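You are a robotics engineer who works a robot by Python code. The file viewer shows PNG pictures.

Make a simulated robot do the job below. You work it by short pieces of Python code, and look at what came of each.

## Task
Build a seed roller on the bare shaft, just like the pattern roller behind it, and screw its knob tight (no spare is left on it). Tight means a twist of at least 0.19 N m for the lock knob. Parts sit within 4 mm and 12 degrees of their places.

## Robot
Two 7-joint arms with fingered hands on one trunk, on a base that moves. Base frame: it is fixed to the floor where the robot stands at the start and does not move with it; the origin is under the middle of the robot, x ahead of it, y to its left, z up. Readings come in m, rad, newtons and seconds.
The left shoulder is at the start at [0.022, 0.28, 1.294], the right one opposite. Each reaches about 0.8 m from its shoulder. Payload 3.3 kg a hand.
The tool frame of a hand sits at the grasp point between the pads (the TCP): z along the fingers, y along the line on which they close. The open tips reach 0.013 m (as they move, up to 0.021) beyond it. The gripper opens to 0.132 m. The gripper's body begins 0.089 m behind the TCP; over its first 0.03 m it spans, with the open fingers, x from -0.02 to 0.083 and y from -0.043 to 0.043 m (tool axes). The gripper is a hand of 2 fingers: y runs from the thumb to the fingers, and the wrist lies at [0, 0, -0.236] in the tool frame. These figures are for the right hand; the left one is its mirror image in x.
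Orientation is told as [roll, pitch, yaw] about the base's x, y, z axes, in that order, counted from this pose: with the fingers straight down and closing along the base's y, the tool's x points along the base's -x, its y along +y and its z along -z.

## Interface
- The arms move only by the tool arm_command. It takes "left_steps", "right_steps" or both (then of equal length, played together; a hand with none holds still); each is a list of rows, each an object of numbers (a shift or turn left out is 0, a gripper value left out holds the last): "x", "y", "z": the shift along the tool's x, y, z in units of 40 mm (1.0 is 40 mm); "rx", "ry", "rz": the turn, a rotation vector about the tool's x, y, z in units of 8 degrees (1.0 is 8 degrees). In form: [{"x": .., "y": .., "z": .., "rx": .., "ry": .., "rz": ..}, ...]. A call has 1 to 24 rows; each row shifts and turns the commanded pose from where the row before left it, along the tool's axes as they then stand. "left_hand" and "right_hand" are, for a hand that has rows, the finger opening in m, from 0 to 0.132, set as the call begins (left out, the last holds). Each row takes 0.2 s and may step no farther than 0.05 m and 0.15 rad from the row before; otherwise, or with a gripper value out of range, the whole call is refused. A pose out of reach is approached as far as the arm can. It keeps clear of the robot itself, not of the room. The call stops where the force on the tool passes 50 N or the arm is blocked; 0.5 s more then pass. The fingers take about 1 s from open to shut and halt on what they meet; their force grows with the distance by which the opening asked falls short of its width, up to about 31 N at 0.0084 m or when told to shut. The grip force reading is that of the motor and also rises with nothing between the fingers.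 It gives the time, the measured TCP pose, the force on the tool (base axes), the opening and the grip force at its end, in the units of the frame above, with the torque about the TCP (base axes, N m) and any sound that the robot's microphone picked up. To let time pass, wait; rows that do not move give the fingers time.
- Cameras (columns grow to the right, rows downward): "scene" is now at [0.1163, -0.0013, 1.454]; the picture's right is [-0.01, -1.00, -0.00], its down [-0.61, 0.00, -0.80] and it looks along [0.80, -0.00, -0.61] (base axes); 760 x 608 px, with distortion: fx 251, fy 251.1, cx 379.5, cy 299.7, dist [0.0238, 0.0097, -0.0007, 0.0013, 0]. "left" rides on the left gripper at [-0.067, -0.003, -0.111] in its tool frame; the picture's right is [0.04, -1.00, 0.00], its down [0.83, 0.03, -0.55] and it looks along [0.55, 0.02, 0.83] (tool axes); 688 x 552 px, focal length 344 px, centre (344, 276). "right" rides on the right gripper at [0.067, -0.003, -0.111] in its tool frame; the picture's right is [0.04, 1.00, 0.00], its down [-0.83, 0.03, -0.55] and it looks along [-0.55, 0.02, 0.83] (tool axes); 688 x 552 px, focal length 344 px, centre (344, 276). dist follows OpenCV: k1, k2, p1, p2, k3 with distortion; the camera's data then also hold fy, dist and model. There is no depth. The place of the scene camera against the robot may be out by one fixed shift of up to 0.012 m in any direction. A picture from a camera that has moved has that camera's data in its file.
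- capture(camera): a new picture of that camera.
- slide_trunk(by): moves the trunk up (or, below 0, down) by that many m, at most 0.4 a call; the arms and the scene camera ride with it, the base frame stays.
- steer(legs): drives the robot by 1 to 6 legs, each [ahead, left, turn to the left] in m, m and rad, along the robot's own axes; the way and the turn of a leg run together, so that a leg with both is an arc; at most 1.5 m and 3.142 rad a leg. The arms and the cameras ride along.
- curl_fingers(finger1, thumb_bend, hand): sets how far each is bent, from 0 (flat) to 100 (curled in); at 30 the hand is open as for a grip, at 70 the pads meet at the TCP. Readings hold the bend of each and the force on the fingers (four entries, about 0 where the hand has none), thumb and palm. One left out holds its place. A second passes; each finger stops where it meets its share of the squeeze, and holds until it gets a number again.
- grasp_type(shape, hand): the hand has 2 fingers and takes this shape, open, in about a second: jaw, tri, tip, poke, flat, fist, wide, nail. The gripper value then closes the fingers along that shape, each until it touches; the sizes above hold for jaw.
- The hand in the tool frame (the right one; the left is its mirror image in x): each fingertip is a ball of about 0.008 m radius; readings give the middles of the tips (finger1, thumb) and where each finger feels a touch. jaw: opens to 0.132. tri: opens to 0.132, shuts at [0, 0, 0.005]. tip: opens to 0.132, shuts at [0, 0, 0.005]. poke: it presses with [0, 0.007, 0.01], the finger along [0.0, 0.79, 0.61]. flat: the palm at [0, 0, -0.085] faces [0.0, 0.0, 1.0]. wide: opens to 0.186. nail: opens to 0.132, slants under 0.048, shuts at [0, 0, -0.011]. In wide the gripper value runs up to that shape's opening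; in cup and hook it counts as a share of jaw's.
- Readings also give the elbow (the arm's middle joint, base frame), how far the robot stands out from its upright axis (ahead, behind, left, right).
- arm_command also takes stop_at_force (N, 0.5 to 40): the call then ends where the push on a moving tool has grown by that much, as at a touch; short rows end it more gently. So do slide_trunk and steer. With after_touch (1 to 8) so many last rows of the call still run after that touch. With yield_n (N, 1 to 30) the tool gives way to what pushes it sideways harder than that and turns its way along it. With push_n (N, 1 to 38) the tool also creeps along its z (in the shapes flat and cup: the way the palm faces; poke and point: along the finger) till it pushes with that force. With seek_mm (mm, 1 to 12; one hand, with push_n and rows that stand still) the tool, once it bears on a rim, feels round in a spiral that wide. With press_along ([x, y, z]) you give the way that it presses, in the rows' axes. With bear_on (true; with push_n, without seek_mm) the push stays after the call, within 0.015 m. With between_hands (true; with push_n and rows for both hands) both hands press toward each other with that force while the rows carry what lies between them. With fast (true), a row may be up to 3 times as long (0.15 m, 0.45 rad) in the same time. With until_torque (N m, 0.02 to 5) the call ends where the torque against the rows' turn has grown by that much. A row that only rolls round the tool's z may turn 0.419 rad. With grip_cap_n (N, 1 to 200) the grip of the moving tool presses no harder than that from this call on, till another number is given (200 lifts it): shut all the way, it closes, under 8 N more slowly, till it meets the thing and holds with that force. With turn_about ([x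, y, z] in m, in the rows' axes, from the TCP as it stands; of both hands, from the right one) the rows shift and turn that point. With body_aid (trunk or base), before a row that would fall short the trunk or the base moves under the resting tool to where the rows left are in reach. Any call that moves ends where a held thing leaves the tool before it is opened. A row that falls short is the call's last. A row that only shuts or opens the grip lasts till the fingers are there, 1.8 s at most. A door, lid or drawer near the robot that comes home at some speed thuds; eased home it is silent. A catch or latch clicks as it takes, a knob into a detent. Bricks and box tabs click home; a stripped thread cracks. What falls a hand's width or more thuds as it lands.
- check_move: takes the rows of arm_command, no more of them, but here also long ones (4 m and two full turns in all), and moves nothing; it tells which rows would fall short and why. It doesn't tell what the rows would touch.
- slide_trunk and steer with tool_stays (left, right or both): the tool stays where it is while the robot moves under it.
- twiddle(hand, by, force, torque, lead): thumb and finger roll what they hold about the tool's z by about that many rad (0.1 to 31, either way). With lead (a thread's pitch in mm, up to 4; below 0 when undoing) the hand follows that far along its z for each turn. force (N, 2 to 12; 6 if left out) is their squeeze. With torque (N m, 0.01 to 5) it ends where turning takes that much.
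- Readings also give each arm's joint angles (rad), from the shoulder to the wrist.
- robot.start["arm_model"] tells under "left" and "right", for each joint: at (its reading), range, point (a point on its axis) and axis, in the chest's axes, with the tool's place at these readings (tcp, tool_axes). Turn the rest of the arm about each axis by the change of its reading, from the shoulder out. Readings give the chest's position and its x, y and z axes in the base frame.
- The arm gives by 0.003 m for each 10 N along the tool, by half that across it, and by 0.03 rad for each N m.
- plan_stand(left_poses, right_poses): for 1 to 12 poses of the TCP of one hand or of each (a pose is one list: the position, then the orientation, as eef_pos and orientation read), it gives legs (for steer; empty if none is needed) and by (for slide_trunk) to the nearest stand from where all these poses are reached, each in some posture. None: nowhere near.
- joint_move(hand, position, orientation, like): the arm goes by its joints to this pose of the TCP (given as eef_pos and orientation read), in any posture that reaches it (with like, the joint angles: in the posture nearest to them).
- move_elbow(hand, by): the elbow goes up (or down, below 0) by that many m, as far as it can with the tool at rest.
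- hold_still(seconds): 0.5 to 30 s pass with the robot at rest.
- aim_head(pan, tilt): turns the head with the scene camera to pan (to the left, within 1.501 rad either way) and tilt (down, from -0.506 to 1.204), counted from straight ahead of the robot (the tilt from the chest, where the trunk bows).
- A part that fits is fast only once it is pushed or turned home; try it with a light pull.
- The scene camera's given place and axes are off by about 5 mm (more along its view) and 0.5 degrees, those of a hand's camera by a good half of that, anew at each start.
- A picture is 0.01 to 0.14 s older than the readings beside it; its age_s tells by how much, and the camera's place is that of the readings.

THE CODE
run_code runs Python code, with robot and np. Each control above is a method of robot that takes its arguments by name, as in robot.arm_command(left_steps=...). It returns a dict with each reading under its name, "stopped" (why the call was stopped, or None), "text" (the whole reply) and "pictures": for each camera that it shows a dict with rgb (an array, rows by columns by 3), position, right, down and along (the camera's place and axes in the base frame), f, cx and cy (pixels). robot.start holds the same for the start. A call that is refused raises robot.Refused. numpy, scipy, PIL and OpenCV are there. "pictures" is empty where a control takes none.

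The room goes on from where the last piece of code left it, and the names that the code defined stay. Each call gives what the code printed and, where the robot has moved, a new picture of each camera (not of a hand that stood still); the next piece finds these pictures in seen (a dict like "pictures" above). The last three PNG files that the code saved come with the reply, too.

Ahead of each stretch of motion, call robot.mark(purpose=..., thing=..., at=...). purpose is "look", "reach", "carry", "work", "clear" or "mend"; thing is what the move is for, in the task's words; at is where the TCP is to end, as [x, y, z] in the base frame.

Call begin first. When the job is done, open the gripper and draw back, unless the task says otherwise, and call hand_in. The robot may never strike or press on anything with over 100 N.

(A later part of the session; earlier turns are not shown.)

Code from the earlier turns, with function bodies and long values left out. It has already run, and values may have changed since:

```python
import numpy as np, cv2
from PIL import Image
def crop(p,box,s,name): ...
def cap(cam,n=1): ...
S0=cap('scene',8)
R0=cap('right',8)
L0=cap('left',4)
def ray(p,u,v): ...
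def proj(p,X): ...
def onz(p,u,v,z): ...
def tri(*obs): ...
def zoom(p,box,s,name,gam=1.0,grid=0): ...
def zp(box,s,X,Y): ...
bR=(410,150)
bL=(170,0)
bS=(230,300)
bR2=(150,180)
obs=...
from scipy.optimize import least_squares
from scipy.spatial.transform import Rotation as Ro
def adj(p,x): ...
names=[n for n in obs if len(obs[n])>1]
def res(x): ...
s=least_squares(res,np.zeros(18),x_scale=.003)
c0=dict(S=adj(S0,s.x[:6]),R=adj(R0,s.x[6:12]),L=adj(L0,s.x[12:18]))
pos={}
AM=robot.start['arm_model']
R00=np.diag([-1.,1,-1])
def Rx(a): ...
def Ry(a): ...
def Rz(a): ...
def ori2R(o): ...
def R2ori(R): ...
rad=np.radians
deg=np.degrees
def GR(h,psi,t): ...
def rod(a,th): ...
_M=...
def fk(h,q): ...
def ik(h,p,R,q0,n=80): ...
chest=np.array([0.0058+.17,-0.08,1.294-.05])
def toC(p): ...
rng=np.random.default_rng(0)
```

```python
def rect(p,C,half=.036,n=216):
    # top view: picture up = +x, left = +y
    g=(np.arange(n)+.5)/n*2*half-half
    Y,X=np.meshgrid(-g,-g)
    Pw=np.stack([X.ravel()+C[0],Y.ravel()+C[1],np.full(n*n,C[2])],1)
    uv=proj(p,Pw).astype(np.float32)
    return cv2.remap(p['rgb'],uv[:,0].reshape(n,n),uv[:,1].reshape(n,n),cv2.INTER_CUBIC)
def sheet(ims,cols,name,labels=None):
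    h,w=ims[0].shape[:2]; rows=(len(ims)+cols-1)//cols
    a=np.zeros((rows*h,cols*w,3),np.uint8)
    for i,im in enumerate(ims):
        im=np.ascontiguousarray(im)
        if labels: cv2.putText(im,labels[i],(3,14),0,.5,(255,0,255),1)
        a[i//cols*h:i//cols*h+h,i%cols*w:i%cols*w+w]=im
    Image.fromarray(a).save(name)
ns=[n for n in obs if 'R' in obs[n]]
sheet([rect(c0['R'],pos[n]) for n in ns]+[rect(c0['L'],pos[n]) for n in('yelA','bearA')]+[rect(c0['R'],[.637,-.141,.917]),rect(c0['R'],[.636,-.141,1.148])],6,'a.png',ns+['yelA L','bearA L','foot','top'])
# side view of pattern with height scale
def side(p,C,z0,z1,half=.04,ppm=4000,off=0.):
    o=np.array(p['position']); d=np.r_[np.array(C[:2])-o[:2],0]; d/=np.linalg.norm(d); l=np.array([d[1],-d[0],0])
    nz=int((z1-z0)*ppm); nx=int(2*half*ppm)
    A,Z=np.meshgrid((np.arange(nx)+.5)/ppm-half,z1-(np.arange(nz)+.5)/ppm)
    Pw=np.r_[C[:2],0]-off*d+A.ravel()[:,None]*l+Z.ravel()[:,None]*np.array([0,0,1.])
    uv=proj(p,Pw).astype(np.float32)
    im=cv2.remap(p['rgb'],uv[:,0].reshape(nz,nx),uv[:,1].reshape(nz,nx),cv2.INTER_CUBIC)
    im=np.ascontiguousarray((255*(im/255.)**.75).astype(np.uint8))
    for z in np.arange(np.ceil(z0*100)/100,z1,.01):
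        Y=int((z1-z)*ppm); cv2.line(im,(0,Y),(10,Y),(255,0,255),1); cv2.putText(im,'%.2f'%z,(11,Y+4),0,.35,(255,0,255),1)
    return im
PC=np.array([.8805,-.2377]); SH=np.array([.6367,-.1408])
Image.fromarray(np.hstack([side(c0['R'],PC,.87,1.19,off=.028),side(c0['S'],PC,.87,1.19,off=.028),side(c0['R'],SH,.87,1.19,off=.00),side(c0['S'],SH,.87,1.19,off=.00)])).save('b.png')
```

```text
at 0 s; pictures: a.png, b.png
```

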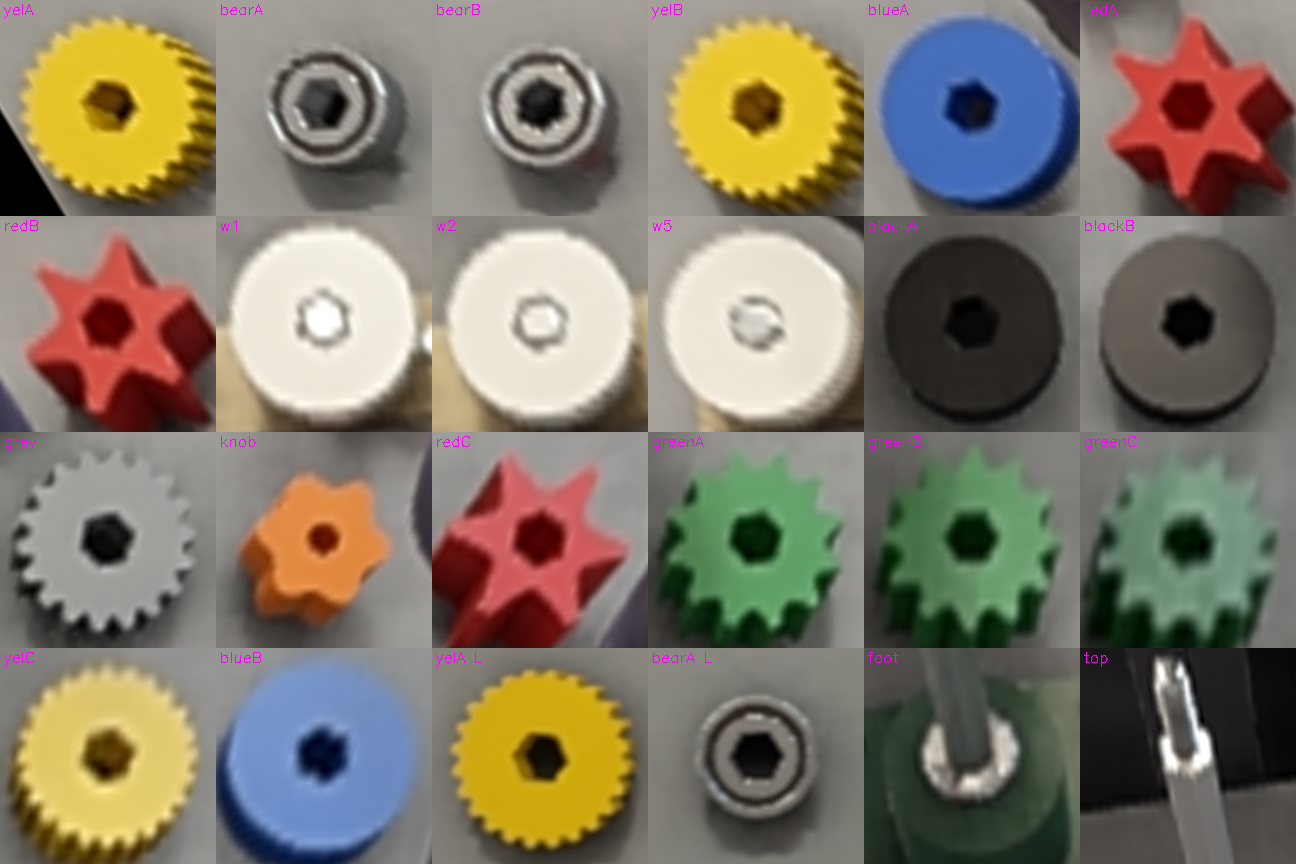

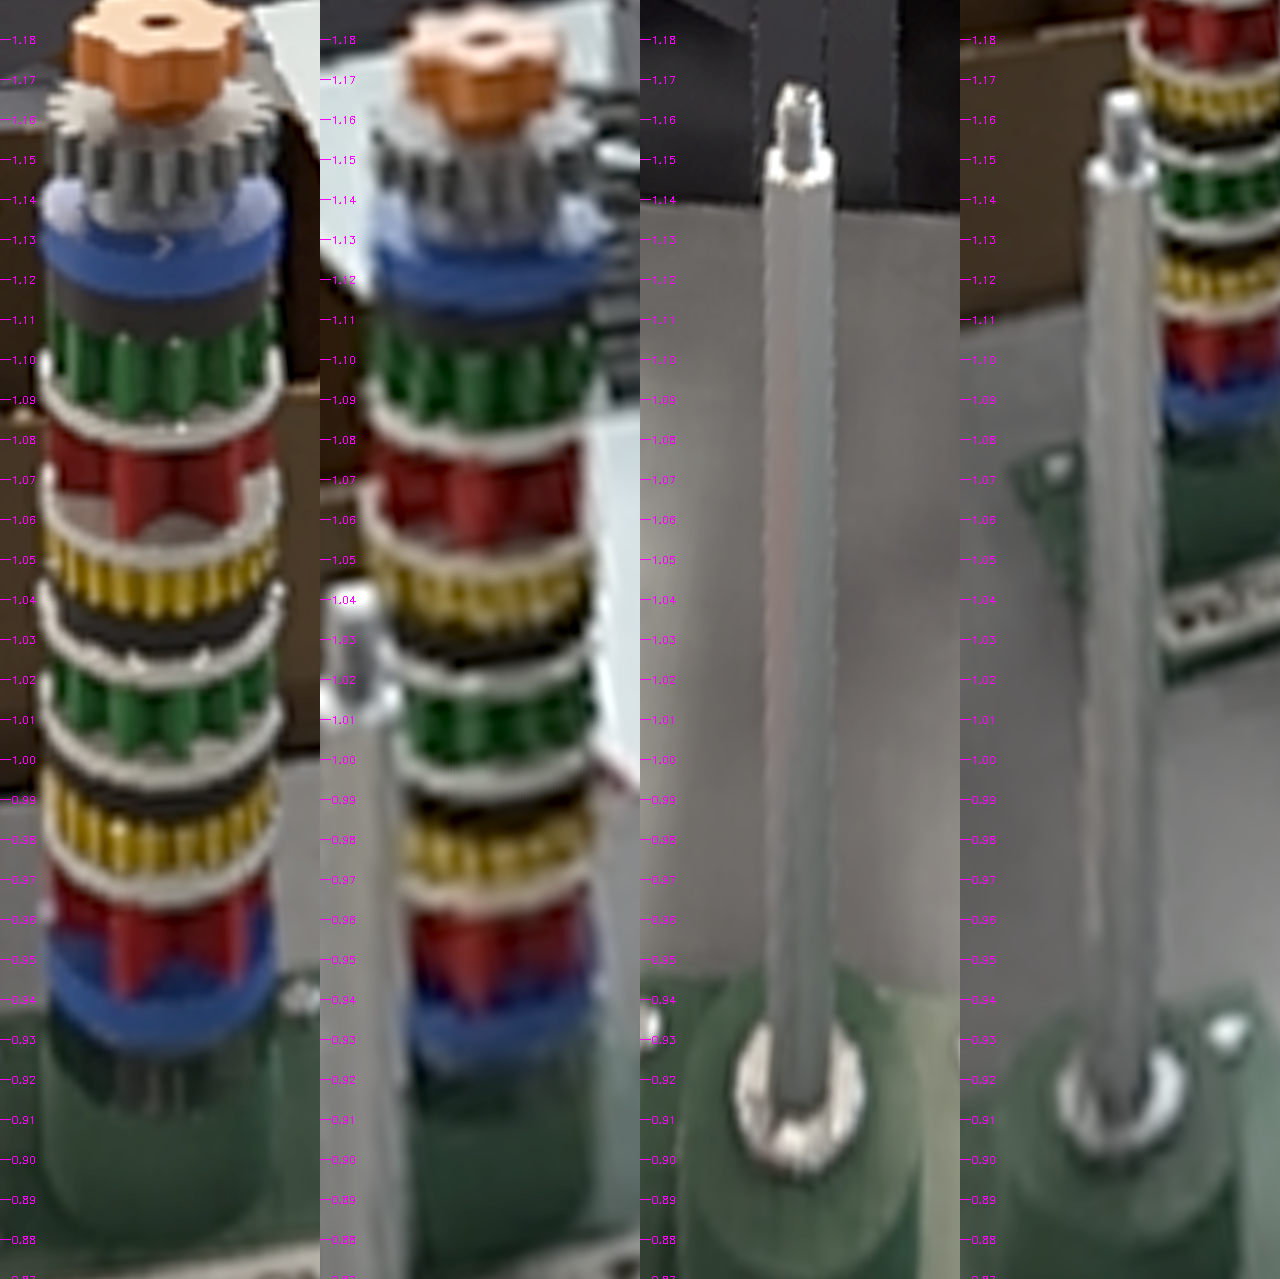

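```python
from scipy.ndimage import map_coordinates, gaussian_filter
from scipy.optimize import minimize
def samp(p,Pw,sig=0):
    uv=proj(p,Pw); im=p['rgb']
    return np.stack([map_coordinates(im[:,:,c].astype(float),[uv[:,1],uv[:,0]],order=1,mode='nearest') for c in range(3)],1)
def hexpts(th,a,n=7):
    s=np.linspace(-.8,.8,n)*a*np.tan(np.pi/6); P_=[];N=[]
    for k in range(6):
        an=th+np.pi/6+k*np.pi/3; nn=np.array([np.cos(an),np.sin(an),0]); tt=np.array([-nn[1],nn[0],0])
        P_.append(a*nn+s[:,None]*tt); N.append(np.tile(nn,(n,1)))
    return np.vstack(P_),np.vstack(N)
def fithex(p,C,d=.0008,sign=1,a0=.0079):
    g=p['rgb'].astype(float).mean(2)
    def sc(x):
        Pp,N=hexpts(x[2],x[3]*1e-3); Pp=Pp+np.array(C)+np.array([x[0],x[1],0])*1e-3
        f=lambda Q:(lambda uv:map_coordinates(g,[uv[:,1],uv[:,0]],order=1,mode='nearest'))(proj(p,Q))
        return -sign*np.mean(f(Pp+d*N)-f(Pp-d*N))
    best=min((minimize(sc,[0,0,t0,a0*1e3],method='Nelder-Mead',options=dict(initial_simplex=np.array([0,0,t0,a0*1e3])+np.vstack([np.zeros(4),np.diag([.6,.6,.15,.3])]))) for t0 in(0,.35,.7)),key=lambda r:r.fun)
    x=best.x; return np.array(C)+np.array([x[0],x[1],0])*1e-3,deg(x[2])%60,x[3],-best.fun
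def harm(p,C,r,n):
    a=np.linspace(0,2*np.pi,720,endpoint=False)
    v=samp(p,np.array(C)+np.c_[r*np.cos(a),r*np.sin(a),0*a]).mean(1)
    c=(v*np.exp(1j*n*a)).mean(); return round(deg(np.angle(c))/n%(360/n),1),round(abs(c),1)
hexa={}
for n in ns:
    C,th,a,sc_=fithex(c0['R'],pos[n]); hexa[n]=th
    ex=''
    if n[:3]=='red': ex=harm(c0['R'],C,.022,6)
    if n[:5]=='green': ex=harm(c0['R'],C,.026,12)
    if n[:3]=='yel': ex=[harm(c0['R'],C,.028,k) for k in(24,)]
    if n=='grey': ex=[harm(c0['R'],C,.027,k) for k in(18,20)]
    if n[0]=='w': ex=harm(c0['R'],C,.0085,6)
    print(n,(C-pos[n])*1e3,round(th,1),round(a,2),round(sc_),ex)
for n in('yelA','bearA'): print(n,fithex(c0['L'],pos[n]))
sheet([rect(c0['S'],pos[n]) for n in('w1','w2','w3','w4','w5','blackC')],6,'a.png')
```

```text
yelA [ 0.6039 -0.5172  0.    ] 23.8 8.13 58 [(np.float64(8.3), np.float64(14.0))]
bearA [1.3033 0.3753 0.    ] 30.2 8.13 64 
bearB [ 1.2197 -0.2142  0.    ] 5.3 7.82 77 
yelB [-0.0349 -0.5085  0.    ] 53.1 7.91 60 [(np.float64(9.6), np.float64(11.9))]
blueA [0.3238 0.3163 0.    ] 45.1 7.83 46 
redA [0.547  0.0178 0.    ] 30.1 8.17 46 (np.float64(57.1), np.float64(9.4))
redB [0.2008 0.1941 0.    ] 21.4 8.05 44 (np.float64(54.8), np.float64(11.5))
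w1 [1.3838 0.3589 0.    ] 59.0 8.87 38 (np.float64(29.3), np.float64(7.7))
w2 [ 0.471  -0.0846  0.    ] 48.7 8.87 40 (np.float64(17.5), np.float64(5.0))
w5 [ 0.1877 -0.3267  0.    ] 8.9 8.65 38 (np.float64(38.5), np.float64(7.3))
blackA [ 0.4439 -0.1855  0.    ] 46.1 8.25 18 
blackB [ 0.5772 -0.0259  0.    ] 48.8 8.05 43 
grey [0.0739 0.5313 0.    ] 48.3 8.13 70 [(np.float64(14.4), np.float64(19.6)), (np.float64(2.1), np.float64(1.0))]
knob [ 0.5643 -0.2512  0.    ] 41.9 4.87 55 
redC [0.3089 0.0327 0.    ] 50.3 8.55 48 (np.float64(22.0), np.float64(15.7))
greenA [0.3317 0.1349 0.    ] 40.2 8.13 52 (np.float64(13.0), np.float64(12.7))
greenB [0.6001 0.0506 0.    ] 31.4 7.99 42 (np.float64(28.4), np.float64(13.2))
greenC [-0.9045 -0.2892  0.    ] 44.8 8.18 36 (np.float64(11.7), np.float64(12.5))
yelC [-0.0248  0.1029  0.    ] 48.5 7.94 59 [(np.float64(14.8), np.float64(9.7))]
blueB [0.2778 0.385  0.    ] 6.3 8.17 47 
yelA (array([0.4403, 0.2781, 0.8872]), np.float64(23.31666392404739), np.float64(7.886128246485743), np.float64(58.17128073143588))
bearA (array([0.4514, 0.1713, 0.8864]), np.float64(31.507638810023334), np.float64(7.680136379908354), np.float64(65.76125850616229))
at 0 s; pictures: a.png
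```

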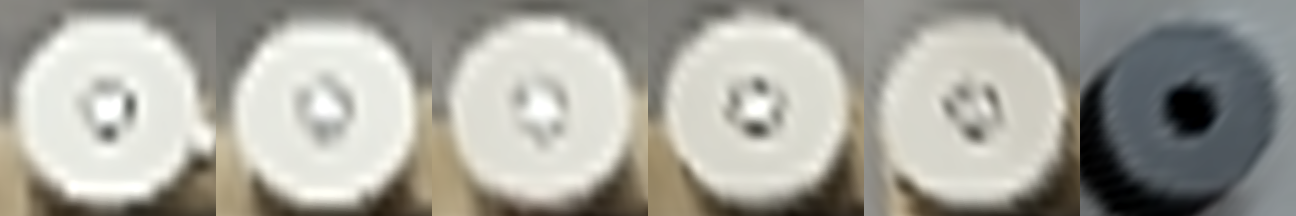

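```python
TILT=55
def tcp_for(h,G,psi,t=None,zb=.0128):
    R=GR(h,psi,TILT if t is None else t); return np.array(G)-R[:,2]*zb,R
qL=[1.75,.1,-1.75,1.87,-.9,-.75,-2.1]; qR=[1.93,.2,-1.93,2.1,-1.1,-.8,-1.6]
tasks={'left':[('bearA',[1,-59,-30]),('bearB',[-25]),('blueA',[15,-45]),('redA',[-2,-62]),('redB',[-7]),('yelA',[-14,-59]),('yelB',[16,-28]),('w1',[-31]),('w2',[-42,18]),('w5',[-21,39]),('lo',[-21,-35]),('hi',[-21,-35])],
'right':[('blackA',[16,46,76]),('blackB',[19,49]),('blackC',[-30,0,30]),('greenA',[-5,25]),('greenB',[-15,15]),('grey',[0,20]),('blueB',[-24,0]),('yelC',[-20,10]),('lo',[24,39]),('hi',[24,39])]}
pp=dict(pos); pp['lo']=np.r_[SH,.925]; pp['hi']=np.r_[SH,1.19]
def evalstand(bx,by,bh,dz,verbose=True):
    Rb=Rz(rad(bh)); c=np.array([bx,by,0])+Rb@np.array([.0058,0,1.294+dz])
    for h in tasks:
        out=[]
        for n,ps in tasks[h]:
            s_=[]
            for psi in ps:
                p,R=tcp_for(h,pp[n],psi)
                q,e,pts=ik(h,Rb.T@(p-c)+np.array([-.004,.001,.005]),Rb.T@R,qL if h=='left' else qR,50)
                m=np.minimum(q-_M[h]['rg'][:,0],_M[h]['rg'][:,1]-q)
                s_.append('%d:%s'%(psi,'X' if e>2e-3 else '%.2f(j%d,e%.1f)'%(m.min(),m.argmin()+1,q[3])))
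            out.append(n+' '+' '.join(s_))
        print(h,' | '.join(out))
for st in[(.08,-.08,0,-.1),(.13,-.09,0,-.08),(.12,-.16,8,-.1),(.12,-.12,0,-.16)]:
    print(st); evalstand(*st)
```

```text
(0.08, -0.08, 0, -0.1)
left bearA 1:X -59:X -30:X | bearB -25:X | blueA 15:X -45:X | redA -2:0.03(j5,e2.0) -62:X | redB -7:0.60(j5,e1.9) | yelA -14:X -59:X | yelB 16:0.33(j4,e2.2) -28:X | w1 -31:0.31(j7,e1.1) | w2 -42:0.13(j7,e1.1) 18:0.44(j2,e1.0) | w5 -21:0.02(j7,e1.4) 39:0.33(j5,e1.2) | lo -21:0.35(j2,e1.4) -35:0.47(j2,e1.5) | hi -21:0.30(j2,e1.3) -35:0.48(j2,e1.4)
right blackA 16:0.04(j5,e2.2) 46:X 76:X | blackB 19:0.10(j7,e2.2) 49:X | blackC -30:0.64(j7,e1.7) 0:X 30:0.02(j7,e1.0) | greenA -5:0.55(j4,e2.0) 25:X | greenB -15:0.65(j5,e1.3) 15:0.28(j7,e1.5) | grey 0:X 20:X | blueB -24:0.57(j3,e0.9) 0:0.31(j7,e0.9) | yelC -20:0.64(j3,e1.2) 10:0.24(j7,e1.2) | lo 24:0.54(j7,e1.8) 39:0.21(j7,e1.7) | hi 24:0.43(j5,e1.7) 39:0.53(j7,e1.7)
(0.13, -0.09, 0, -0.08)
left bearA 1:X -59:X -30:X | bearB -25:0.02(j3,e2.5) | blueA 15:X -45:X | redA -2:X -62:X | redB -7:0.40(j5,e2.0) | yelA -14:X -59:X | yelB 16:0.21(j4,e2.3) -28:X | w1 -31:0.26(j7,e1.4) | w2 -42:0.02(j7,e1.4) 18:0.33(j5,e1.3) | w5 -21:X 39:0.19(j5,e1.5) | lo -21:0.38(j2,e1.6) -35:0.53(j2,e1.7) | hi -21:0.34(j5,e1.6) -35:0.48(j5,e1.7)
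right blackA 16:X 46:X 76:X | blackB 19:X 49:X | blackC -30:0.62(j7,e1.9) 0:X 30:X | greenA -5:0.42(j4,e2.1) 25:X | greenB -15:0.49(j5,e1.5) 15:0.23(j7,e1.7) | grey 0:0.12(j5,e2.4) 20:X | blueB -24:0.59(j3,e1.2) 0:0.23(j7,e1.2) | yelC -20:0.66(j3,e1.4) 10:0.17(j7,e1.5) | lo 24:0.57(j4,e1.9) 39:0.18(j7,e1.9) | hi 24:0.37(j5,e1.9) 39:0.54(j5,e1.9)
(0.12, -0.16, 8, -0.1)
left bearA 1:X -59:X -30:X | bearB -25:X | blueA 15:0.02(j5,e2.2) -45:X | redA -2:0.02(j5,e2.2) -62:X | redB -7:0.54(j4,e2.0) | yelA -14:X -59:X | yelB 16:0.20(j7,e2.1) -28:X | w1 -31:0.23(j7,e1.2) | w2 -42:0.10(j7,e1.1) 18:0.56(j2,e1.2) | w5 -21:0.04(j7,e1.1) 39:0.58(j5,e1.3) | lo -21:0.47(j2,e1.7) -35:0.39(j7,e1.7) | hi -21:0.42(j5,e1.6) -35:0.60(j5,e1.6)
right blackA 16:X 46:X 76:X | blackB 19:X 49:X | blackC -30:0.18(j5,e2.0) 0:X 30:X | greenA -5:0.02(j5,e2.2) 25:X | greenB -15:0.13(j5,e1.5) 15:0.40(j7,e1.8) | grey 0:X 20:X | blueB -24:0.72(j3,e1.5) 0:0.23(j7,e1.6) | yelC -20:0.38(j5,e1.5) 10:0.23(j7,e1.7) | lo 24:0.45(j5,e1.9) 39:0.42(j7,e2.0) | hi 24:0.31(j5,e1.8) 39:0.44(j5,e1.9)
(0.12, -0.12, 0, -0.16)
left bearA 1:X -59:X -30:X | bearB -25:X | blueA 15:X -45:X | redA -2:X -62:X | redB -7:0.26(j5,e2.2) | yelA -14:X -59:X | yelB 16:0.07(j4,e2.4) -28:X | w1 -31:0.27(j7,e1.5) | w2 -42:0.03(j7,e1.5) 18:0.18(j5,e1.4) | w5 -21:X 39:0.14(j5,e1.6) | lo -21:0.38(j5,e1.8) -35:0.62(j7,e1.8) | hi -21:0.33(j5,e1.5) -35:0.46(j5,e1.5)
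right blackA 16:X 46:0.15(j4,e2.4) 76:X | blackB 19:0.11(j4,e2.4) 49:X | blackC -30:0.31(j5,e1.9) 0:0.05(j7,e1.9) 30:X | greenA -5:0.15(j5,e2.2) 25:0.11(j7,e2.2) | greenB -15:0.21(j5,e1.5) 15:0.42(j7,e1.7) | grey 0:X 20:X | blueB -24:0.71(j5,e1.3) 0:0.27(j7,e1.4) | yelC -20:0.43(j5,e1.4) 10:0.28(j7,e1.6) | lo 24:0.50(j5,e1.9) 39:0.43(j7,e1.9) | hi 24:0.36(j5,e1.6) 39:0.52(j5,e1.6)
at 0 s; pictures: none, as the robot has not moved
```

```python
T0=np.array([[0,1,0],[1,0,0],[0,0,-1.]])
def allik(h,p,R,n7=61):
    sg=1 if h=='left' else -1
    S=np.array([.0157,.2802*sg,.001]); W6=p-R[:,2]*.2364; rg=_M[h]['rg']
    q4g=np.linspace(.29,2.6,300)
    vx=.0276+(-.029*np.cos(q4g)+.291*np.sin(q4g)); vz=.198+(.029*np.sin(q4g)+.291*np.cos(q4g)); vn=np.hypot(vx,vz)
    q6g=np.linspace(-2.0,2.0,161); out=[]
    for q7 in np.linspace(-3,3,n7):
        R6=R@T0.T@Rz(-sg*q7); w=R6.T@(S-W6)
        c,s_=np.cos(q6g),np.sin(q6g)
        ux=c*w[0]-s_*w[2]; uz=s_*w[0]+c*w[2]-.071; uy=w[1]+0*c
        un=np.sqrt(ux**2+uy**2+uz**2); ok=(un<vn[0])&(un>vn[-1])
        q4=np.interp(un,vn[::-1],q4g[::-1]); f=ux-np.interp(q4,q4g,vx)
        for i in np.where((f[:-1]*f[1:]<0)&ok[:-1]&ok[1:])[0]:
            a=f[i]/(f[i]-f[i+1]); L=lambda z:z[i]*(1-a)+z[i+1]*a
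            q6_,q4_=L(q6g),L(q4); vz_=np.interp(q4_,q4g,vz); k=np.sign(vz_)
            q5=sg*np.arctan2(k*L(uy),k*L(uz))
            RF=R6@Ry(q6_)@Rx(-sg*q5); RU=RF@Ry(q4_)
            e=Ro.from_matrix(RU).as_euler('YXZ')
            for e1,e2,e3 in(e,(e[0]+np.pi,np.pi-e[1],e[2]+np.pi)):
                wr=lambda z,c0=0:(z-c0+np.pi)%(2*np.pi)-np.pi+c0
                q=np.array([wr(-e1,.9),wr(sg*e2,1.1),wr(sg*e3),q4_,q5,q6_,q7])
                m=np.minimum(q-rg[:,0],rg[:,1]-q).min()
                if m>0: out.append(np.r_[q,m,S+RU@np.array([.029,0,-.291])])
    return np.array(out)
def GR2(h,psi,t,opt):
    R=GR(h,psi,t); return R if opt=='B' else R@Rz(np.pi)
o=allik('right',np.array([.45,-.1,-.2]),GR2('right',20,30,'A')); print(o[::3].round(2)); print(fk('right',o[3,:7])[0])
def evalstand(bx,by,bh,dz,opt,t,tk=None):
    tk=tk or tasks
    Rb=Rz(rad(bh)); c=np.array([bx,by,0])+Rb@np.array([.0058,0,1.294+dz])
    for h in tk:
        out=[]
        for n,ps in tk[h]:
            s_=[]
            for psi in ps:
                R=GR2(h,psi,t,opt); p=pp[n]-R[:,2]*.0128
                o=allik(h,Rb.T@(p-c)+np.array([-.004,.001,.005]),Rb.T@R)
                if len(o)==0: s_.append('%d:X'%psi); continue
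                b=o[o[:,7].argmax()]
                s_.append('%d:%.2f(q1 %.1f,e%.1f,q7 %.1f)'%(psi,b[7],b[0],b[3],b[6]))
            out.append(n+' '+' '.join(s_))
        print(h,' | '.join(out))
for st in[(.13,-.09,0,-.05,'A',30),(.18,-.09,0,0,'A',30),(.08,-.08,0,-.1,'B',55)]:
    print(st); evalstand(*st)
```

```text
[[ 1.81  0.34 -1.58  1.89 -1.38 -0.26  1.2   0.09  0.29 -0.35  0.07]
 [ 2.44  0.   -2.52  1.98 -0.41 -0.01  1.5   0.04  0.22 -0.26  0.21]]
[ 0.4509 -0.0998 -0.1976]
(0.13, -0.09, 0, -0.05, 'A', 30)
left bearA 1:X -59:0.23(q1 1.8,e2.3,q7 -0.2) -30:0.04(q1 -1.1,e2.5,q7 0.4) | bearB -25:0.20(q1 -0.0,e2.3,q7 -2.0) | blueA 15:0.27(q1 1.8,e2.2,q7 1.9) -45:0.50(q1 1.5,e2.0,q7 0.0) | redA -2:0.32(q1 1.9,e2.0,q7 2.0) -62:0.54(q1 1.4,e1.9,q7 0.1) | redB -7:0.49(q1 1.7,e1.7,q7 1.3) | yelA -14:0.07(q1 -0.4,e2.4,q7 0.3) -59:0.44(q1 -0.4,e2.1,q7 -0.6) | yelB 16:0.40(q1 1.7,e2.1,q7 1.3) -28:0.58(q1 1.2,e1.9,q7 0.0) | w1 -31:0.49(q1 1.4,e0.8,q7 0.1) | w2 -42:0.69(q1 1.5,e1.0,q7 0.0) 18:0.45(q1 1.0,e0.9,q7 0.2) | w5 -21:0.70(q1 1.5,e1.2,q7 0.0) 39:0.47(q1 0.8,e1.2,q7 0.0) | lo -21:0.23(q1 1.5,e1.1,q7 0.8) -35:0.34(q1 1.4,e1.2,q7 0.5) | hi -21:0.10(q1 2.4,e1.0,q7 1.1) -35:0.22(q1 2.3,e1.0,q7 0.8)
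right blackA 16:0.30(q1 1.9,e2.1,q7 1.8) 46:0.44(q1 1.6,e2.1,q7 0.7) 76:0.58(q1 1.4,e1.9,q7 -0.1) | blackB 19:0.44(q1 1.7,e2.1,q7 1.1) 49:0.55(q1 1.5,e2.0,q7 0.2) | blackC -30:0.54(q1 1.6,e1.5,q7 1.0) 0:0.65(q1 1.4,e1.4,q7 0.2) 30:0.68(q1 1.5,e1.1,q7 -0.4) | greenA -5:0.44(q1 1.7,e1.8,q7 1.3) 25:0.61(q1 1.5,e1.8,q7 0.4) | greenB -15:0.54(q1 0.8,e1.2,q7 -0.1) 15:0.66(q1 1.5,e1.2,q7 0.5) | grey 0:0.30(q1 1.5,e2.2,q7 1.2) 20:0.34(q1 1.4,e2.2,q7 0.5) | blueB -24:0.69(q1 0.9,e0.7,q7 -1.0) 0:0.65(q1 0.9,e0.7,q7 -1.7) | yelC -20:0.69(q1 0.9,e1.0,q7 -0.3) 10:0.70(q1 1.5,e1.0,q7 0.3) | lo 24:0.54(q1 1.7,e1.6,q7 1.0) 39:0.62(q1 1.7,e1.6,q7 0.6) | hi 24:0.47(q1 2.4,e1.4,q7 1.1) 39:0.53(q1 2.4,e1.4,q7 0.8)
(0.18, -0.09, 0, 0, 'A', 30)
left bearA 1:X -59:X -30:0.03(q1 0.1,e2.5,q7 0.0) | bearB -25:0.17(q1 -0.0,e2.3,q7 -2.2) | blueA 15:0.29(q1 0.5,e2.2,q7 -1.0) -45:0.42(q1 0.8,e2.1,q7 -0.2) | redA -2:0.25(q1 1.7,e2.1,q7 2.2) -62:0.47(q1 1.1,e2.0,q7 0.0) | redB -7:0.47(q1 1.6,e1.9,q7 1.4) | yelA -14:0.00(q1 -0.2,e2.4,q7 3.0) -59:0.41(q1 -0.7,e2.1,q7 -0.8) | yelB 16:0.34(q1 -0.1,e2.2,q7 -2.0) -28:0.51(q1 0.2,e2.0,q7 -0.2) | w1 -31:0.64(q1 1.3,e1.1,q7 0.2) | w2 -42:0.75(q1 1.4,e1.3,q7 0.0) 18:0.51(q1 0.8,e1.2,q7 0.2) | w5 -21:0.75(q1 1.4,e1.4,q7 0.0) 39:0.50(q1 0.5,e1.5,q7 -1.6) | lo -21:0.25(q1 1.4,e1.3,q7 1.0) -35:0.37(q1 1.3,e1.4,q7 0.6) | hi -21:0.22(q1 2.3,e1.4,q7 1.3) -35:0.33(q1 2.3,e1.5,q7 1.1)
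right blackA 16:0.36(q1 0.3,e2.1,q7 -0.7) 46:0.39(q1 0.0,e2.1,q7 -2.6) 76:0.53(q1 1.1,e2.0,q7 -0.2) | blackB 19:0.38(q1 0.1,e2.1,q7 -2.1) 49:0.47(q1 0.9,e2.0,q7 0.0) | blackC -30:0.60(q1 1.3,e1.6,q7 0.9) 0:0.86(q1 1.2,e1.6,q7 0.2) 30:0.82(q1 1.2,e1.3,q7 -0.4) | greenA -5:0.45(q1 0.1,e2.0,q7 -1.2) 25:0.57(q1 1.2,e1.9,q7 0.3) | greenB -15:0.60(q1 0.6,e1.4,q7 -0.1) 15:0.71(q1 1.4,e1.4,q7 0.5) | grey 0:0.25(q1 -0.1,e2.3,q7 -2.1) 20:0.29(q1 0.4,e2.2,q7 0.2) | blueB -24:0.84(q1 0.7,e1.0,q7 -0.5) 0:0.80(q1 1.3,e0.9,q7 0.2) | yelC -20:0.73(q1 0.6,e1.2,q7 -0.3) 10:0.77(q1 1.3,e1.2,q7 0.3) | lo 24:0.54(q1 1.6,e1.7,q7 1.1) 39:0.59(q1 1.5,e1.7,q7 0.6) | hi 24:0.51(q1 2.4,e1.8,q7 1.3) 39:0.55(q1 2.4,e1.8,q7 1.0)
(0.08, -0.08, 0, -0.1, 'B', 55)
left bearA 1:X -59:0.43(q1 -0.1,e2.1,q7 2.5) -30:0.07(q1 1.2,e2.4,q7 2.7) | bearB -25:0.17(q1 0.2,e2.3,q7 2.8) | blueA 15:0.30(q1 0.4,e2.2,q7 -2.7) -45:0.40(q1 0.3,e1.9,q7 2.6) | redA -2:0.30(q1 1.2,e2.1,q7 2.7) -62:0.39(q1 0.6,e1.9,q7 2.6) | redB -7:0.63(q1 0.5,e1.9,q7 1.9) | yelA -14:0.07(q1 0.6,e2.4,q7 2.7) -59:0.58(q1 -0.4,e1.8,q7 2.3) | yelB 16:0.33(q1 0.1,e2.2,q7 1.3) -28:0.40(q1 0.0,e1.9,q7 2.6) | w1 -31:0.60(q1 0.9,e1.1,q7 2.4) | w2 -42:0.60(q1 1.0,e1.0,q7 2.4) 18:0.51(q1 1.3,e1.0,q7 -2.4) | w5 -21:0.55(q1 0.7,e1.2,q7 2.4) 39:0.67(q1 0.7,e1.3,q7 2.1) | lo -21:0.41(q1 1.4,e1.4,q7 -2.5) -35:0.48(q1 1.6,e1.5,q7 -2.5) | hi -21:0.30(q1 2.3,e1.3,q7 -2.0) -35:0.48(q1 2.2,e1.4,q7 -2.3)
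right blackA 16:0.34(q1 0.8,e2.2,q7 -2.6) 46:0.30(q1 0.4,e2.1,q7 2.7) 76:0.50(q1 0.8,e1.7,q7 2.5) | blackB 19:0.35(q1 0.1,e2.2,q7 2.2) 49:0.40(q1 0.4,e1.9,q7 2.6) | blackC -30:0.83(q1 0.3,e1.7,q7 2.1) 0:0.57(q1 0.3,e1.5,q7 2.4) 30:0.61(q1 0.9,e0.8,q7 2.3) | greenA -5:0.55(q1 1.5,e2.0,q7 -2.2) 25:0.40(q1 0.3,e1.8,q7 2.6) | greenB -15:0.69(q1 1.4,e1.3,q7 -2.3) 15:0.70(q1 0.6,e1.4,q7 2.3) | grey 0:0.23(q1 -0.1,e2.3,q7 2.0) 20:0.30(q1 -0.0,e2.2,q7 2.7) | blueB -24:0.75(q1 0.8,e1.0,q7 2.2) 0:0.81(q1 0.8,e0.8,q7 1.9) | yelC -20:0.70(q1 0.7,e1.2,q7 2.3) 10:0.80(q1 0.7,e1.2,q7 2.2) | lo 24:0.52(q1 0.5,e1.8,q7 2.4) 39:0.40(q1 0.7,e1.7,q7 2.6) | hi 24:0.52(q1 2.4,e1.7,q7 -2.0) 39:0.60(q1 2.3,e1.7,q7 -2.4)
at 0 s; pictures: none, as the robot has not moved
```

```python
tk={'left':[('bearA',[-59,-45]),('bearB',[-25,-55,-85]),('blueA',[-45]),('redA',[-2,-62]),('redB',[-7,-67]),('yelA',[-59]),('yelB',[-28,-58]),('w1',[-31,-50]),('w2',[-42]),('w5',[-21,-40]),('lo',[-21,-40,-51,-81]),('hi',[-21,-40,-51,-81])],
'right':[('blackA',[46,76]),('blackB',[19,49]),('blackC',[0,30]),('greenA',[25]),('greenB',[15]),('grey',[20,50]),('blueB',[-24,0,36]),('yelC',[10]),('redC',[21,-39]),('lo',[24,39]),('hi',[24,39])]}
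for st in[(.14,-.14,0,0,'A',30),(.12,-.14,0,-.05,'A',30),(.15,-.17,0,0,'A',30)]:
    print(st); evalstand(*st,tk=tk)
print(robot.plan_stand(left_poses=[list(np.r_[pp[n],R2ori(GR2('left',ps,30,'A'))]) for n,ps in[('bearA',-59),('bearB',-55),('w1',-31),('w5',-30),('lo',-35),('hi',-35)]],
 right_poses=[list(np.r_[pp[n],R2ori(GR2('right',ps,30,'A'))]) for n,ps in[('blackA',46),('blueB',0),('blackC',20),('lo',35),('hi',35)]])['text'])
```

```text
(0.14, -0.14, 0, 0, 'A', 30)
left bearA -59:0.42(q1 0.1,e2.1,q7 -0.6) -45:0.31(q1 -0.2,e2.2,q7 -0.4) | bearB -25:0.29(q1 0.7,e2.2,q7 0.4) -55:0.44(q1 1.2,e2.1,q7 -0.2) -85:0.67(q1 1.4,e1.8,q7 -0.7) | blueA -45:0.64(q1 1.0,e1.9,q7 -0.3) | redA -2:0.34(q1 0.2,e2.1,q7 -0.8) -62:0.59(q1 1.4,e1.9,q7 -0.1) | redB -7:0.49(q1 1.4,e1.8,q7 1.0) -67:0.72(q1 1.4,e1.4,q7 -0.4) | yelA -59:0.59(q1 -0.6,e1.9,q7 -0.7) | yelB -28:0.75(q1 1.1,e1.8,q7 -0.2) -58:0.64(q1 1.2,e1.4,q7 -0.8) | w1 -31:0.64(q1 1.3,e0.9,q7 0.0) -50:0.56(q1 1.4,e0.6,q7 -0.2) | w2 -42:0.73(q1 1.4,e0.9,q7 -0.2) | w5 -21:0.77(q1 1.3,e1.0,q7 -0.2) -40:0.54(q1 1.4,e0.6,q7 -0.5) | lo -21:0.40(q1 1.5,e1.3,q7 0.9) -40:0.52(q1 1.4,e1.4,q7 0.4) -51:0.57(q1 1.4,e1.3,q7 0.2) -81:0.50(q1 1.5,e1.0,q7 -0.4) | hi -21:0.35(q1 2.3,e1.4,q7 1.2) -40:0.46(q1 2.3,e1.5,q7 0.9) -51:0.53(q1 2.2,e1.4,q7 0.6) -81:0.48(q1 2.2,e1.1,q7 0.0)
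right blackA 46:0.59(q1 1.3,e1.9,q7 0.6) 76:0.72(q1 1.3,e1.7,q7 -0.1) | blackB 19:0.52(q1 1.5,e1.9,q7 1.1) 49:0.64(q1 1.4,e1.9,q7 0.2) | blackC 0:0.79(q1 1.3,e1.5,q7 0.3) 30:0.81(q1 1.3,e1.3,q7 -0.3) | greenA 25:0.67(q1 1.3,e1.8,q7 0.4) | greenB 15:0.71(q1 1.4,e1.1,q7 0.5) | grey 20:0.42(q1 0.8,e2.1,q7 0.4) 50:0.57(q1 1.1,e1.9,q7 -0.2) | blueB -24:0.67(q1 0.9,e0.7,q7 -0.7) 0:0.67(q1 0.8,e0.7,q7 -1.3) 36:X | yelC 10:0.74(q1 1.4,e1.0,q7 0.3) | redC 21:0.79(q1 1.3,e1.5,q7 0.1) -39:0.42(q1 0.5,e1.5,q7 -1.4) | lo 24:0.43(q1 1.4,e1.4,q7 0.8) 39:0.52(q1 1.5,e1.4,q7 0.5) | hi 24:0.36(q1 2.3,e1.4,q7 1.2) 39:0.46(q1 2.3,e1.5,q7 0.9)
(0.12, -0.14, 0, -0.05, 'A', 30)
left bearA -59:0.36(q1 0.9,e2.2,q7 -0.4) -45:0.21(q1 1.9,e2.3,q7 0.1) | bearB -25:0.24(q1 1.2,e2.3,q7 0.7) -55:0.42(q1 1.2,e2.1,q7 -0.1) -85:0.64(q1 1.6,e1.8,q7 -0.6) | blueA -45:0.60(q1 1.2,e1.9,q7 -0.2) | redA -2:0.30(q1 1.8,e2.1,q7 1.8) -62:0.58(q1 1.5,e1.9,q7 0.0) | redB -7:0.47(q1 1.7,e1.8,q7 1.1) -67:0.63(q1 1.6,e1.4,q7 -0.3) | yelA -59:0.61(q1 0.4,e1.9,q7 -0.7) | yelB -28:0.71(q1 1.5,e1.8,q7 -0.1) -58:0.63(q1 1.6,e1.4,q7 -0.7) | w1 -31:0.60(q1 1.5,e0.8,q7 0.1) -50:0.50(q1 1.5,e0.5,q7 -0.1) | w2 -42:0.66(q1 1.5,e0.9,q7 -0.1) | w5 -21:0.65(q1 1.5,e0.9,q7 -0.2) -40:0.52(q1 1.0,e0.6,q7 -2.4) | lo -21:0.36(q1 1.7,e1.3,q7 1.0) -40:0.51(q1 1.6,e1.3,q7 0.5) -51:0.54(q1 1.6,e1.3,q7 0.3) -81:0.46(q1 1.6,e1.0,q7 -0.3) | hi -21:0.29(q1 2.3,e1.1,q7 1.0) -40:0.40(q1 2.3,e1.2,q7 0.7) -51:0.43(q1 2.3,e1.1,q7 0.5) -81:0.33(q1 2.2,e0.8,q7 0.0)
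right blackA 46:0.57(q1 1.6,e1.9,q7 0.8) 76:0.67(q1 1.5,e1.8,q7 0.0) | blackB 19:0.48(q1 1.6,e2.0,q7 1.2) 49:0.63(q1 1.5,e1.9,q7 0.3) | blackC 0:0.69(q1 1.5,e1.5,q7 0.4) 30:0.66(q1 1.4,e1.2,q7 -0.3) | greenA 25:0.56(q1 1.5,e1.8,q7 0.5) | greenB 15:0.62(q1 1.6,e1.1,q7 0.6) | grey 20:0.37(q1 1.5,e2.1,q7 0.7) 50:0.54(q1 1.2,e2.0,q7 -0.1) | blueB -24:0.64(q1 1.0,e0.7,q7 -0.8) 0:0.64(q1 0.9,e0.7,q7 -1.3) 36:X | yelC 10:0.66(q1 1.5,e0.9,q7 0.4) | redC 21:0.69(q1 1.6,e1.5,q7 0.2) -39:0.36(q1 1.7,e1.4,q7 1.7) | lo 24:0.40(q1 1.6,e1.3,q7 0.9) 39:0.49(q1 1.6,e1.4,q7 0.6) | hi 24:0.30(q1 2.3,e1.2,q7 1.0) 39:0.40(q1 2.3,e1.2,q7 0.7)
(0.15, -0.17, 0, 0, 'A', 30)
left bearA -59:0.43(q1 0.9,e2.1,q7 -0.6) -45:0.35(q1 -0.4,e2.2,q7 -0.5) | bearB -25:0.25(q1 0.8,e2.3,q7 0.3) -55:0.44(q1 1.0,e2.1,q7 -0.3) -85:0.59(q1 1.3,e1.8,q7 -0.8) | blueA -45:0.66(q1 0.8,e1.8,q7 -0.4) | redA -2:0.34(q1 0.0,e2.2,q7 -0.7) -62:0.55(q1 1.2,e2.0,q7 -0.2) | redB -7:0.56(q1 1.5,e1.8,q7 1.0) -67:0.65(q1 1.5,e1.5,q7 -0.4) | yelA -59:0.72(q1 -0.1,e1.8,q7 -0.8) | yelB -28:0.80(q1 0.8,e1.7,q7 -0.3) -58:0.64(q1 1.4,e1.3,q7 -0.8) | w1 -31:0.72(q1 1.4,e1.0,q7 0.1) -50:0.70(q1 1.4,e0.8,q7 -0.3) | w2 -42:0.75(q1 1.4,e1.0,q7 -0.2) | w5 -21:0.73(q1 1.3,e0.9,q7 -0.3) -40:0.42(q1 1.4,e0.5,q7 -0.4) | lo -21:0.48(q1 1.5,e1.5,q7 1.0) -40:0.61(q1 1.5,e1.5,q7 0.5) -51:0.66(q1 1.5,e1.5,q7 0.3) -81:0.63(q1 1.5,e1.2,q7 -0.4) | hi -21:0.43(q1 2.4,e1.6,q7 1.3) -40:0.56(q1 2.3,e1.6,q7 0.9) -51:0.54(q1 2.2,e1.5,q7 0.6) -81:0.54(q1 2.2,e1.2,q7 0.0)
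right blackA 46:0.53(q1 1.4,e1.8,q7 0.7) 76:0.66(q1 1.4,e1.7,q7 0.0) | blackB 19:0.48(q1 0.2,e1.9,q7 -1.2) 49:0.64(q1 1.4,e1.9,q7 0.3) | blackC 0:0.79(q1 1.3,e1.6,q7 0.4) 30:0.76(q1 1.3,e1.4,q7 -0.2) | greenA 25:0.63(q1 1.3,e1.8,q7 0.5) | greenB 15:0.67(q1 1.4,e1.2,q7 0.6) | grey 20:0.38(q1 1.0,e2.1,q7 0.6) 50:0.51(q1 0.8,e2.0,q7 -0.2) | blueB -24:0.73(q1 0.9,e0.8,q7 -0.2) 0:0.76(q1 1.3,e0.8,q7 0.3) 36:0.30(q1 1.0,e0.3,q7 -2.7) | yelC 10:0.74(q1 1.4,e1.1,q7 0.4) | redC 21:0.76(q1 1.4,e1.6,q7 0.2) -39:0.36(q1 0.4,e1.6,q7 -0.5) | lo 24:0.34(q1 1.4,e1.3,q7 0.8) 39:0.45(q1 1.3,e1.3,q7 0.4) | hi 24:0.28(q1 2.3,e1.4,q7 1.2) 39:0.39(q1 2.2,e1.4,q7 0.9)
legs: [[0.225, -0.15, 0.0]]
by: 0.0
at 0 s; pictures: scene
```

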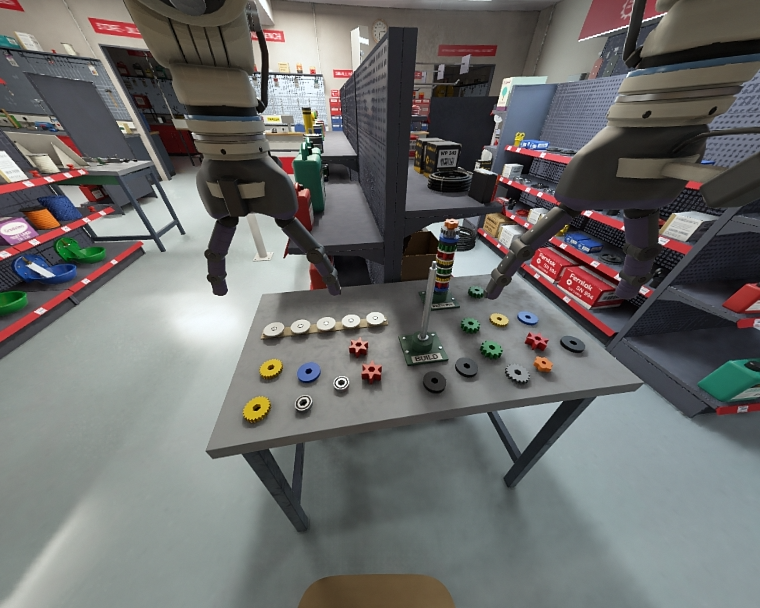

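```python
pp['kn']=np.r_[SH,1.165]; pp['knhi']=np.r_[SH,1.19]
for st in[(.17,-.14,0,0),(.17,-.14,0,.15),(.2,-.14,0,0),(.2,-.14,0,.15)]:
    print(st); evalstand(*st,'A',0,tk={'right':[('kn',[-60,0,60,120,180]),('knhi',[0]),('knob',[0,60])]})
for st in[(.17,-.14,0,0,'A',30),(.2,-.14,0,0,'A',30)]:
    print(st); evalstand(*st,tk=tk)
for uv in[(210,450),(640,383),(262,294)]: print(onz(c0['S'],*uv,.873))
for uv in[(305,530),(510,486),(380,575)]: print(onz(c0['S'],*uv,.0))
```

```text
(0.17, -0.14, 0, 0)
right kn -60:X 0:X 60:X 120:X 180:X | knhi 0:X | knob 0:0.32(q1 1.7,e1.7,q7 1.0) 60:0.35(q1 1.7,e1.7,q7 -0.1)
(0.17, -0.14, 0, 0.15)
right kn -60:X 0:X 60:X 120:X 180:X | knhi 0:X | knob 0:0.54(q1 1.2,e1.2,q7 0.7) 60:0.54(q1 1.2,e1.2,q7 -0.4)
(0.2, -0.14, 0, 0)
right kn -60:X 0:X 60:X 120:X 180:X | knhi 0:X | knob 0:0.28(q1 1.6,e1.8,q7 1.0) 60:0.39(q1 1.7,e1.8,q7 0.0)
(0.2, -0.14, 0, 0.15)
right kn -60:0.01(q1 2.0,e1.0,q7 2.5) 0:0.01(q1 1.9,e0.9,q7 1.4) 60:0.01(q1 2.0,e1.0,q7 0.4) 120:0.01(q1 1.9,e0.9,q7 -0.7) 180:0.01(q1 2.0,e1.0,q7 -1.7) | knhi 0:0.00(q1 2.0,e1.0,q7 1.5) | knob 0:0.54(q1 1.2,e1.3,q7 0.7) 60:0.55(q1 1.2,e1.4,q7 -0.3)
(0.17, -0.14, 0, 0, 'A', 30)
left bearA -59:0.32(q1 -0.2,e2.2,q7 -0.6) -45:0.21(q1 -0.4,e2.3,q7 -0.4) | bearB -25:0.18(q1 1.1,e2.3,q7 0.5) -55:0.33(q1 1.2,e2.2,q7 -0.2) -85:0.59(q1 1.2,e1.9,q7 -0.7) | blueA -45:0.52(q1 0.9,e2.0,q7 -0.3) | redA -2:0.31(q1 0.2,e2.2,q7 -0.7) -62:0.47(q1 1.2,e2.0,q7 -0.1) | redB -7:0.48(q1 1.6,e1.9,q7 1.2) -67:0.65(q1 1.3,e1.6,q7 -0.4) | yelA -59:0.57(q1 1.1,e1.9,q7 -0.8) | yelB -28:0.66(q1 0.2,e1.9,q7 -0.3) -58:0.64(q1 1.1,e1.5,q7 -0.8) | w1 -31:0.71(q1 1.4,e1.1,q7 0.2) -50:0.72(q1 1.4,e1.0,q7 -0.2) | w2 -42:0.76(q1 1.4,e1.2,q7 -0.1) | w5 -21:0.74(q1 1.3,e1.2,q7 -0.2) -40:0.68(q1 1.3,e0.9,q7 -0.6) | lo -21:0.39(q1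 1.5,e1.5,q7 1.1) -40:0.55(q1 1.5,e1.5,q7 0.6) -51:0.60(q1 1.4,e1.5,q7 0.3) -81:0.59(q1 1.5,e1.2,q7 -0.3) | hi -21:0.37(q1 2.3,e1.6,q7 1.3) -40:0.50(q1 2.3,e1.6,q7 1.0) -51:0.54(q1 2.2,e1.6,q7 0.7) -81:0.56(q1 2.2,e1.3,q7 0.1)
right blackA 46:0.52(q1 1.5,e2.0,q7 0.8) 76:0.64(q1 1.4,e1.9,q7 0.0) | blackB 19:0.46(q1 1.5,e2.0,q7 1.3) 49:0.53(q1 1.2,e2.0,q7 0.2) | blackC 0:0.79(q1 1.2,e1.7,q7 0.3) 30:0.81(q1 1.2,e1.4,q7 -0.3) | greenA 25:0.61(q1 1.4,e1.9,q7 0.5) | greenB 15:0.70(q1 1.4,e1.4,q7 0.6) | grey 20:0.30(q1 -0.1,e2.2,q7 -2.7) 50:0.45(q1 1.0,e2.1,q7 -0.2) | blueB -24:0.80(q1 0.8,e0.9,q7 -0.3) 0:0.78(q1 1.3,e0.9,q7 0.3) 36:0.48(q1 0.9,e0.5,q7 -2.5) | yelC 10:0.75(q1 1.4,e1.2,q7 0.4) | redC 21:0.77(q1 1.2,e1.7,q7 0.1) -39:0.36(q1 0.3,e1.7,q7 -0.6) | lo 24:0.42(q1 1.5,e1.5,q7 1.0) 39:0.55(q1 1.5,e1.5,q7 0.6) | hi 24:0.39(q1 2.4,e1.6,q7 1.3) 39:0.50(q1 2.3,e1.6,q7 1.0)
(0.2, -0.14, 0, 0, 'A', 30)
left bearA -59:0.23(q1 -0.3,e2.3,q7 -0.6) -45:X | bearB -25:X -55:0.23(q1 1.4,e2.3,q7 -0.2) -85:0.48(q1 1.1,e2.0,q7 -0.7) | blueA -45:0.44(q1 0.1,e2.1,q7 -0.4) | redA -2:0.25(q1 -0.1,e2.3,q7 -0.4) -62:0.36(q1 1.0,e2.2,q7 -0.1) | redB -7:0.46(q1 1.5,e2.0,q7 1.3) -67:0.70(q1 1.4,e1.8,q7 -0.3) | yelA -59:0.49(q1 0.5,e2.0,q7 -0.8) | yelB -28:0.56(q1 -0.3,e2.0,q7 -0.3) -58:0.65(q1 0.8,e1.7,q7 -0.8) | w1 -31:0.72(q1 1.4,e1.4,q7 0.3) -50:0.75(q1 1.4,e1.2,q7 -0.1) | w2 -42:0.71(q1 1.3,e1.4,q7 -0.1) | w5 -21:0.74(q1 1.4,e1.4,q7 -0.1) -40:0.75(q1 1.4,e1.1,q7 -0.5) | lo -21:0.34(q1 1.6,e1.6,q7 1.3) -40:0.54(q1 1.5,e1.7,q7 0.7) -51:0.59(q1 1.6,e1.7,q7 0.5) -81:0.64(q1 1.5,e1.4,q7 -0.2) | hi -21:0.37(q1 2.5,e1.7,q7 1.5) -40:0.53(q1 2.4,e1.8,q7 1.1) -51:0.53(q1 2.4,e1.7,q7 0.9) -81:0.61(q1 2.2,e1.5,q7 0.2)
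right blackA 46:0.44(q1 1.4,e2.1,q7 0.9) 76:0.54(q1 1.3,e2.0,q7 0.0) | blackB 19:0.39(q1 1.5,e2.1,q7 1.5) 49:0.43(q1 1.0,e2.1,q7 0.2) | blackC 0:0.72(q1 1.1,e1.8,q7 0.3) 30:0.82(q1 1.1,e1.6,q7 -0.3) | greenA 25:0.50(q1 1.2,e2.0,q7 0.5) | greenB 15:0.65(q1 1.4,e1.5,q7 0.7) | grey 20:0.20(q1 0.8,e2.3,q7 0.5) 50:0.34(q1 1.0,e2.2,q7 -0.2) | blueB -24:0.79(q1 0.6,e1.2,q7 -0.4) 0:0.75(q1 1.3,e1.2,q7 0.4) 36:0.74(q1 1.3,e0.8,q7 -0.4) | yelC 10:0.70(q1 1.3,e1.4,q7 0.4) | redC 21:0.70(q1 1.2,e1.8,q7 0.1) -39:0.32(q1 0.2,e1.9,q7 -0.5) | lo 24:0.39(q1 1.6,e1.7,q7 1.2) 39:0.52(q1 1.6,e1.7,q7 0.8) | hi 24:0.42(q1 2.4,e1.7,q7 1.4) 39:0.53(q1 2.4,e1.7,q7 1.1)
[0.3569 0.3447 0.873 ]
[ 0.5122 -0.6808  0.873 ]
[0.9138 0.4397 0.873 ]
[0.3973 0.3082 0.    ]
[ 0.545  -0.6336  0.    ]
[ 0.2694 -0.0105  0.    ]
at 0 s; pictures: none, as the robot has not moved
```

```python
ST=dict(robot.start)
VIEWS=[]
def upd(r):
    global ST
    ST.update({k:v for k,v in r.items() if k!='pictures'}); return r
def pose(h): return np.array(ST[h+'_eef_pos']),ori2R(ST[h+'_orientation'])
def show(h):
    print(h,'stopped:',ST['stopped'],'| pos',np.array(ST[h+'_eef_pos']),'ori',deg(ST[h+'_orientation']).round(2),'F',ST[h+'_ft_force'],'M',ST[h+'_moment'],'w',ST[h+'_gripper_width'],'gf',ST[h+'_grip_force'])
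    print('   tips',ST[h+'_fingertips'],'q',ST[h+'_joint angles'],'chest',ST['chest position'])
robot.mark(purpose='reach',thing='first bearing (stand at the bench)',at=[.545,-.016,1.263])
r=upd(robot.steer(legs=[[.155,-.14,0]]))
print(r['text'])
S1=cap('scene',6); R1=cap('right',6)
Image.fromarray(np.hstack([side(R1,PC,.87,1.19,off=.028),side(S1,PC,.87,1.19,off=.028),side(R1,SH,.87,1.19,off=.00),side(S1,SH,.87,1.19,off=.00)])).save('b.png')
```

```text
time: 2.2
left_eef_pos: [0.5508, -0.0201, 1.261]
left_orientation: [0.003, 0.002, 0.001]
left_ft_force: [0.2, -0.6, -0.3]
left_moment: [0.0, 0.02, -0.02]
left_gripper_width: 0.1319
left_grip_force: 0.0
left_shape: jaw
left_bend: [30.0, 30.0]
left_finger forces: [0.0, 0.1, 0.0, 0.0, 0.0, 0.1]
left_fingertips: [[0.0004, 0.0745, 0.0048], [0.0007, -0.0754, 0.0051]]
left_joint angles: [2.569, -0.04, -2.217, 1.288, -1.318, 1.124, -2.014]
left_elbow: [0.354, 0.1016, 1.5267]
right_eef_pos: [0.5107, -0.3573, 1.2842]
right_orientation: [0.0, 0.002, 0.0]
right_ft_force: [0.3, -0.4, -0.7]
right_moment: [0.01, -0.01, 0.02]
right_gripper_width: 0.1321
right_grip_force: 0.1
right_shape: jaw
right_bend: [30.0, 30.0]
right_finger forces: [0.1, 0.1, 0.0, 0.0, 0.0, 0.0]
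right_fingertips: [[-0.0001, 0.0735, 0.0041], [-0.0001, -0.074, 0.0043]]
right_joint angles: [2.69, 0.26, -2.162, 1.566, -1.463, 1.047, 1.026]
right_elbow: [0.3234, -0.4754, 1.5417]
trunk travel left (down, up): [-0.575, 0.186]
robot x, y, heading: [0.1605, -0.144, 0.0]
stands out: [0.483, 0.306, 0.341, 0.405]
chest position: [0.1672, -0.1448, 1.2926]
chest axes: [[0.9999, 0.0002, -0.0112], [-0.0002, 1.0, 0.001], [0.0112, -0.001, 0.9999]]
head pan, tilt: [-0.005, 0.648]
at 2 s; pictures: scene, right, left, b.png
```

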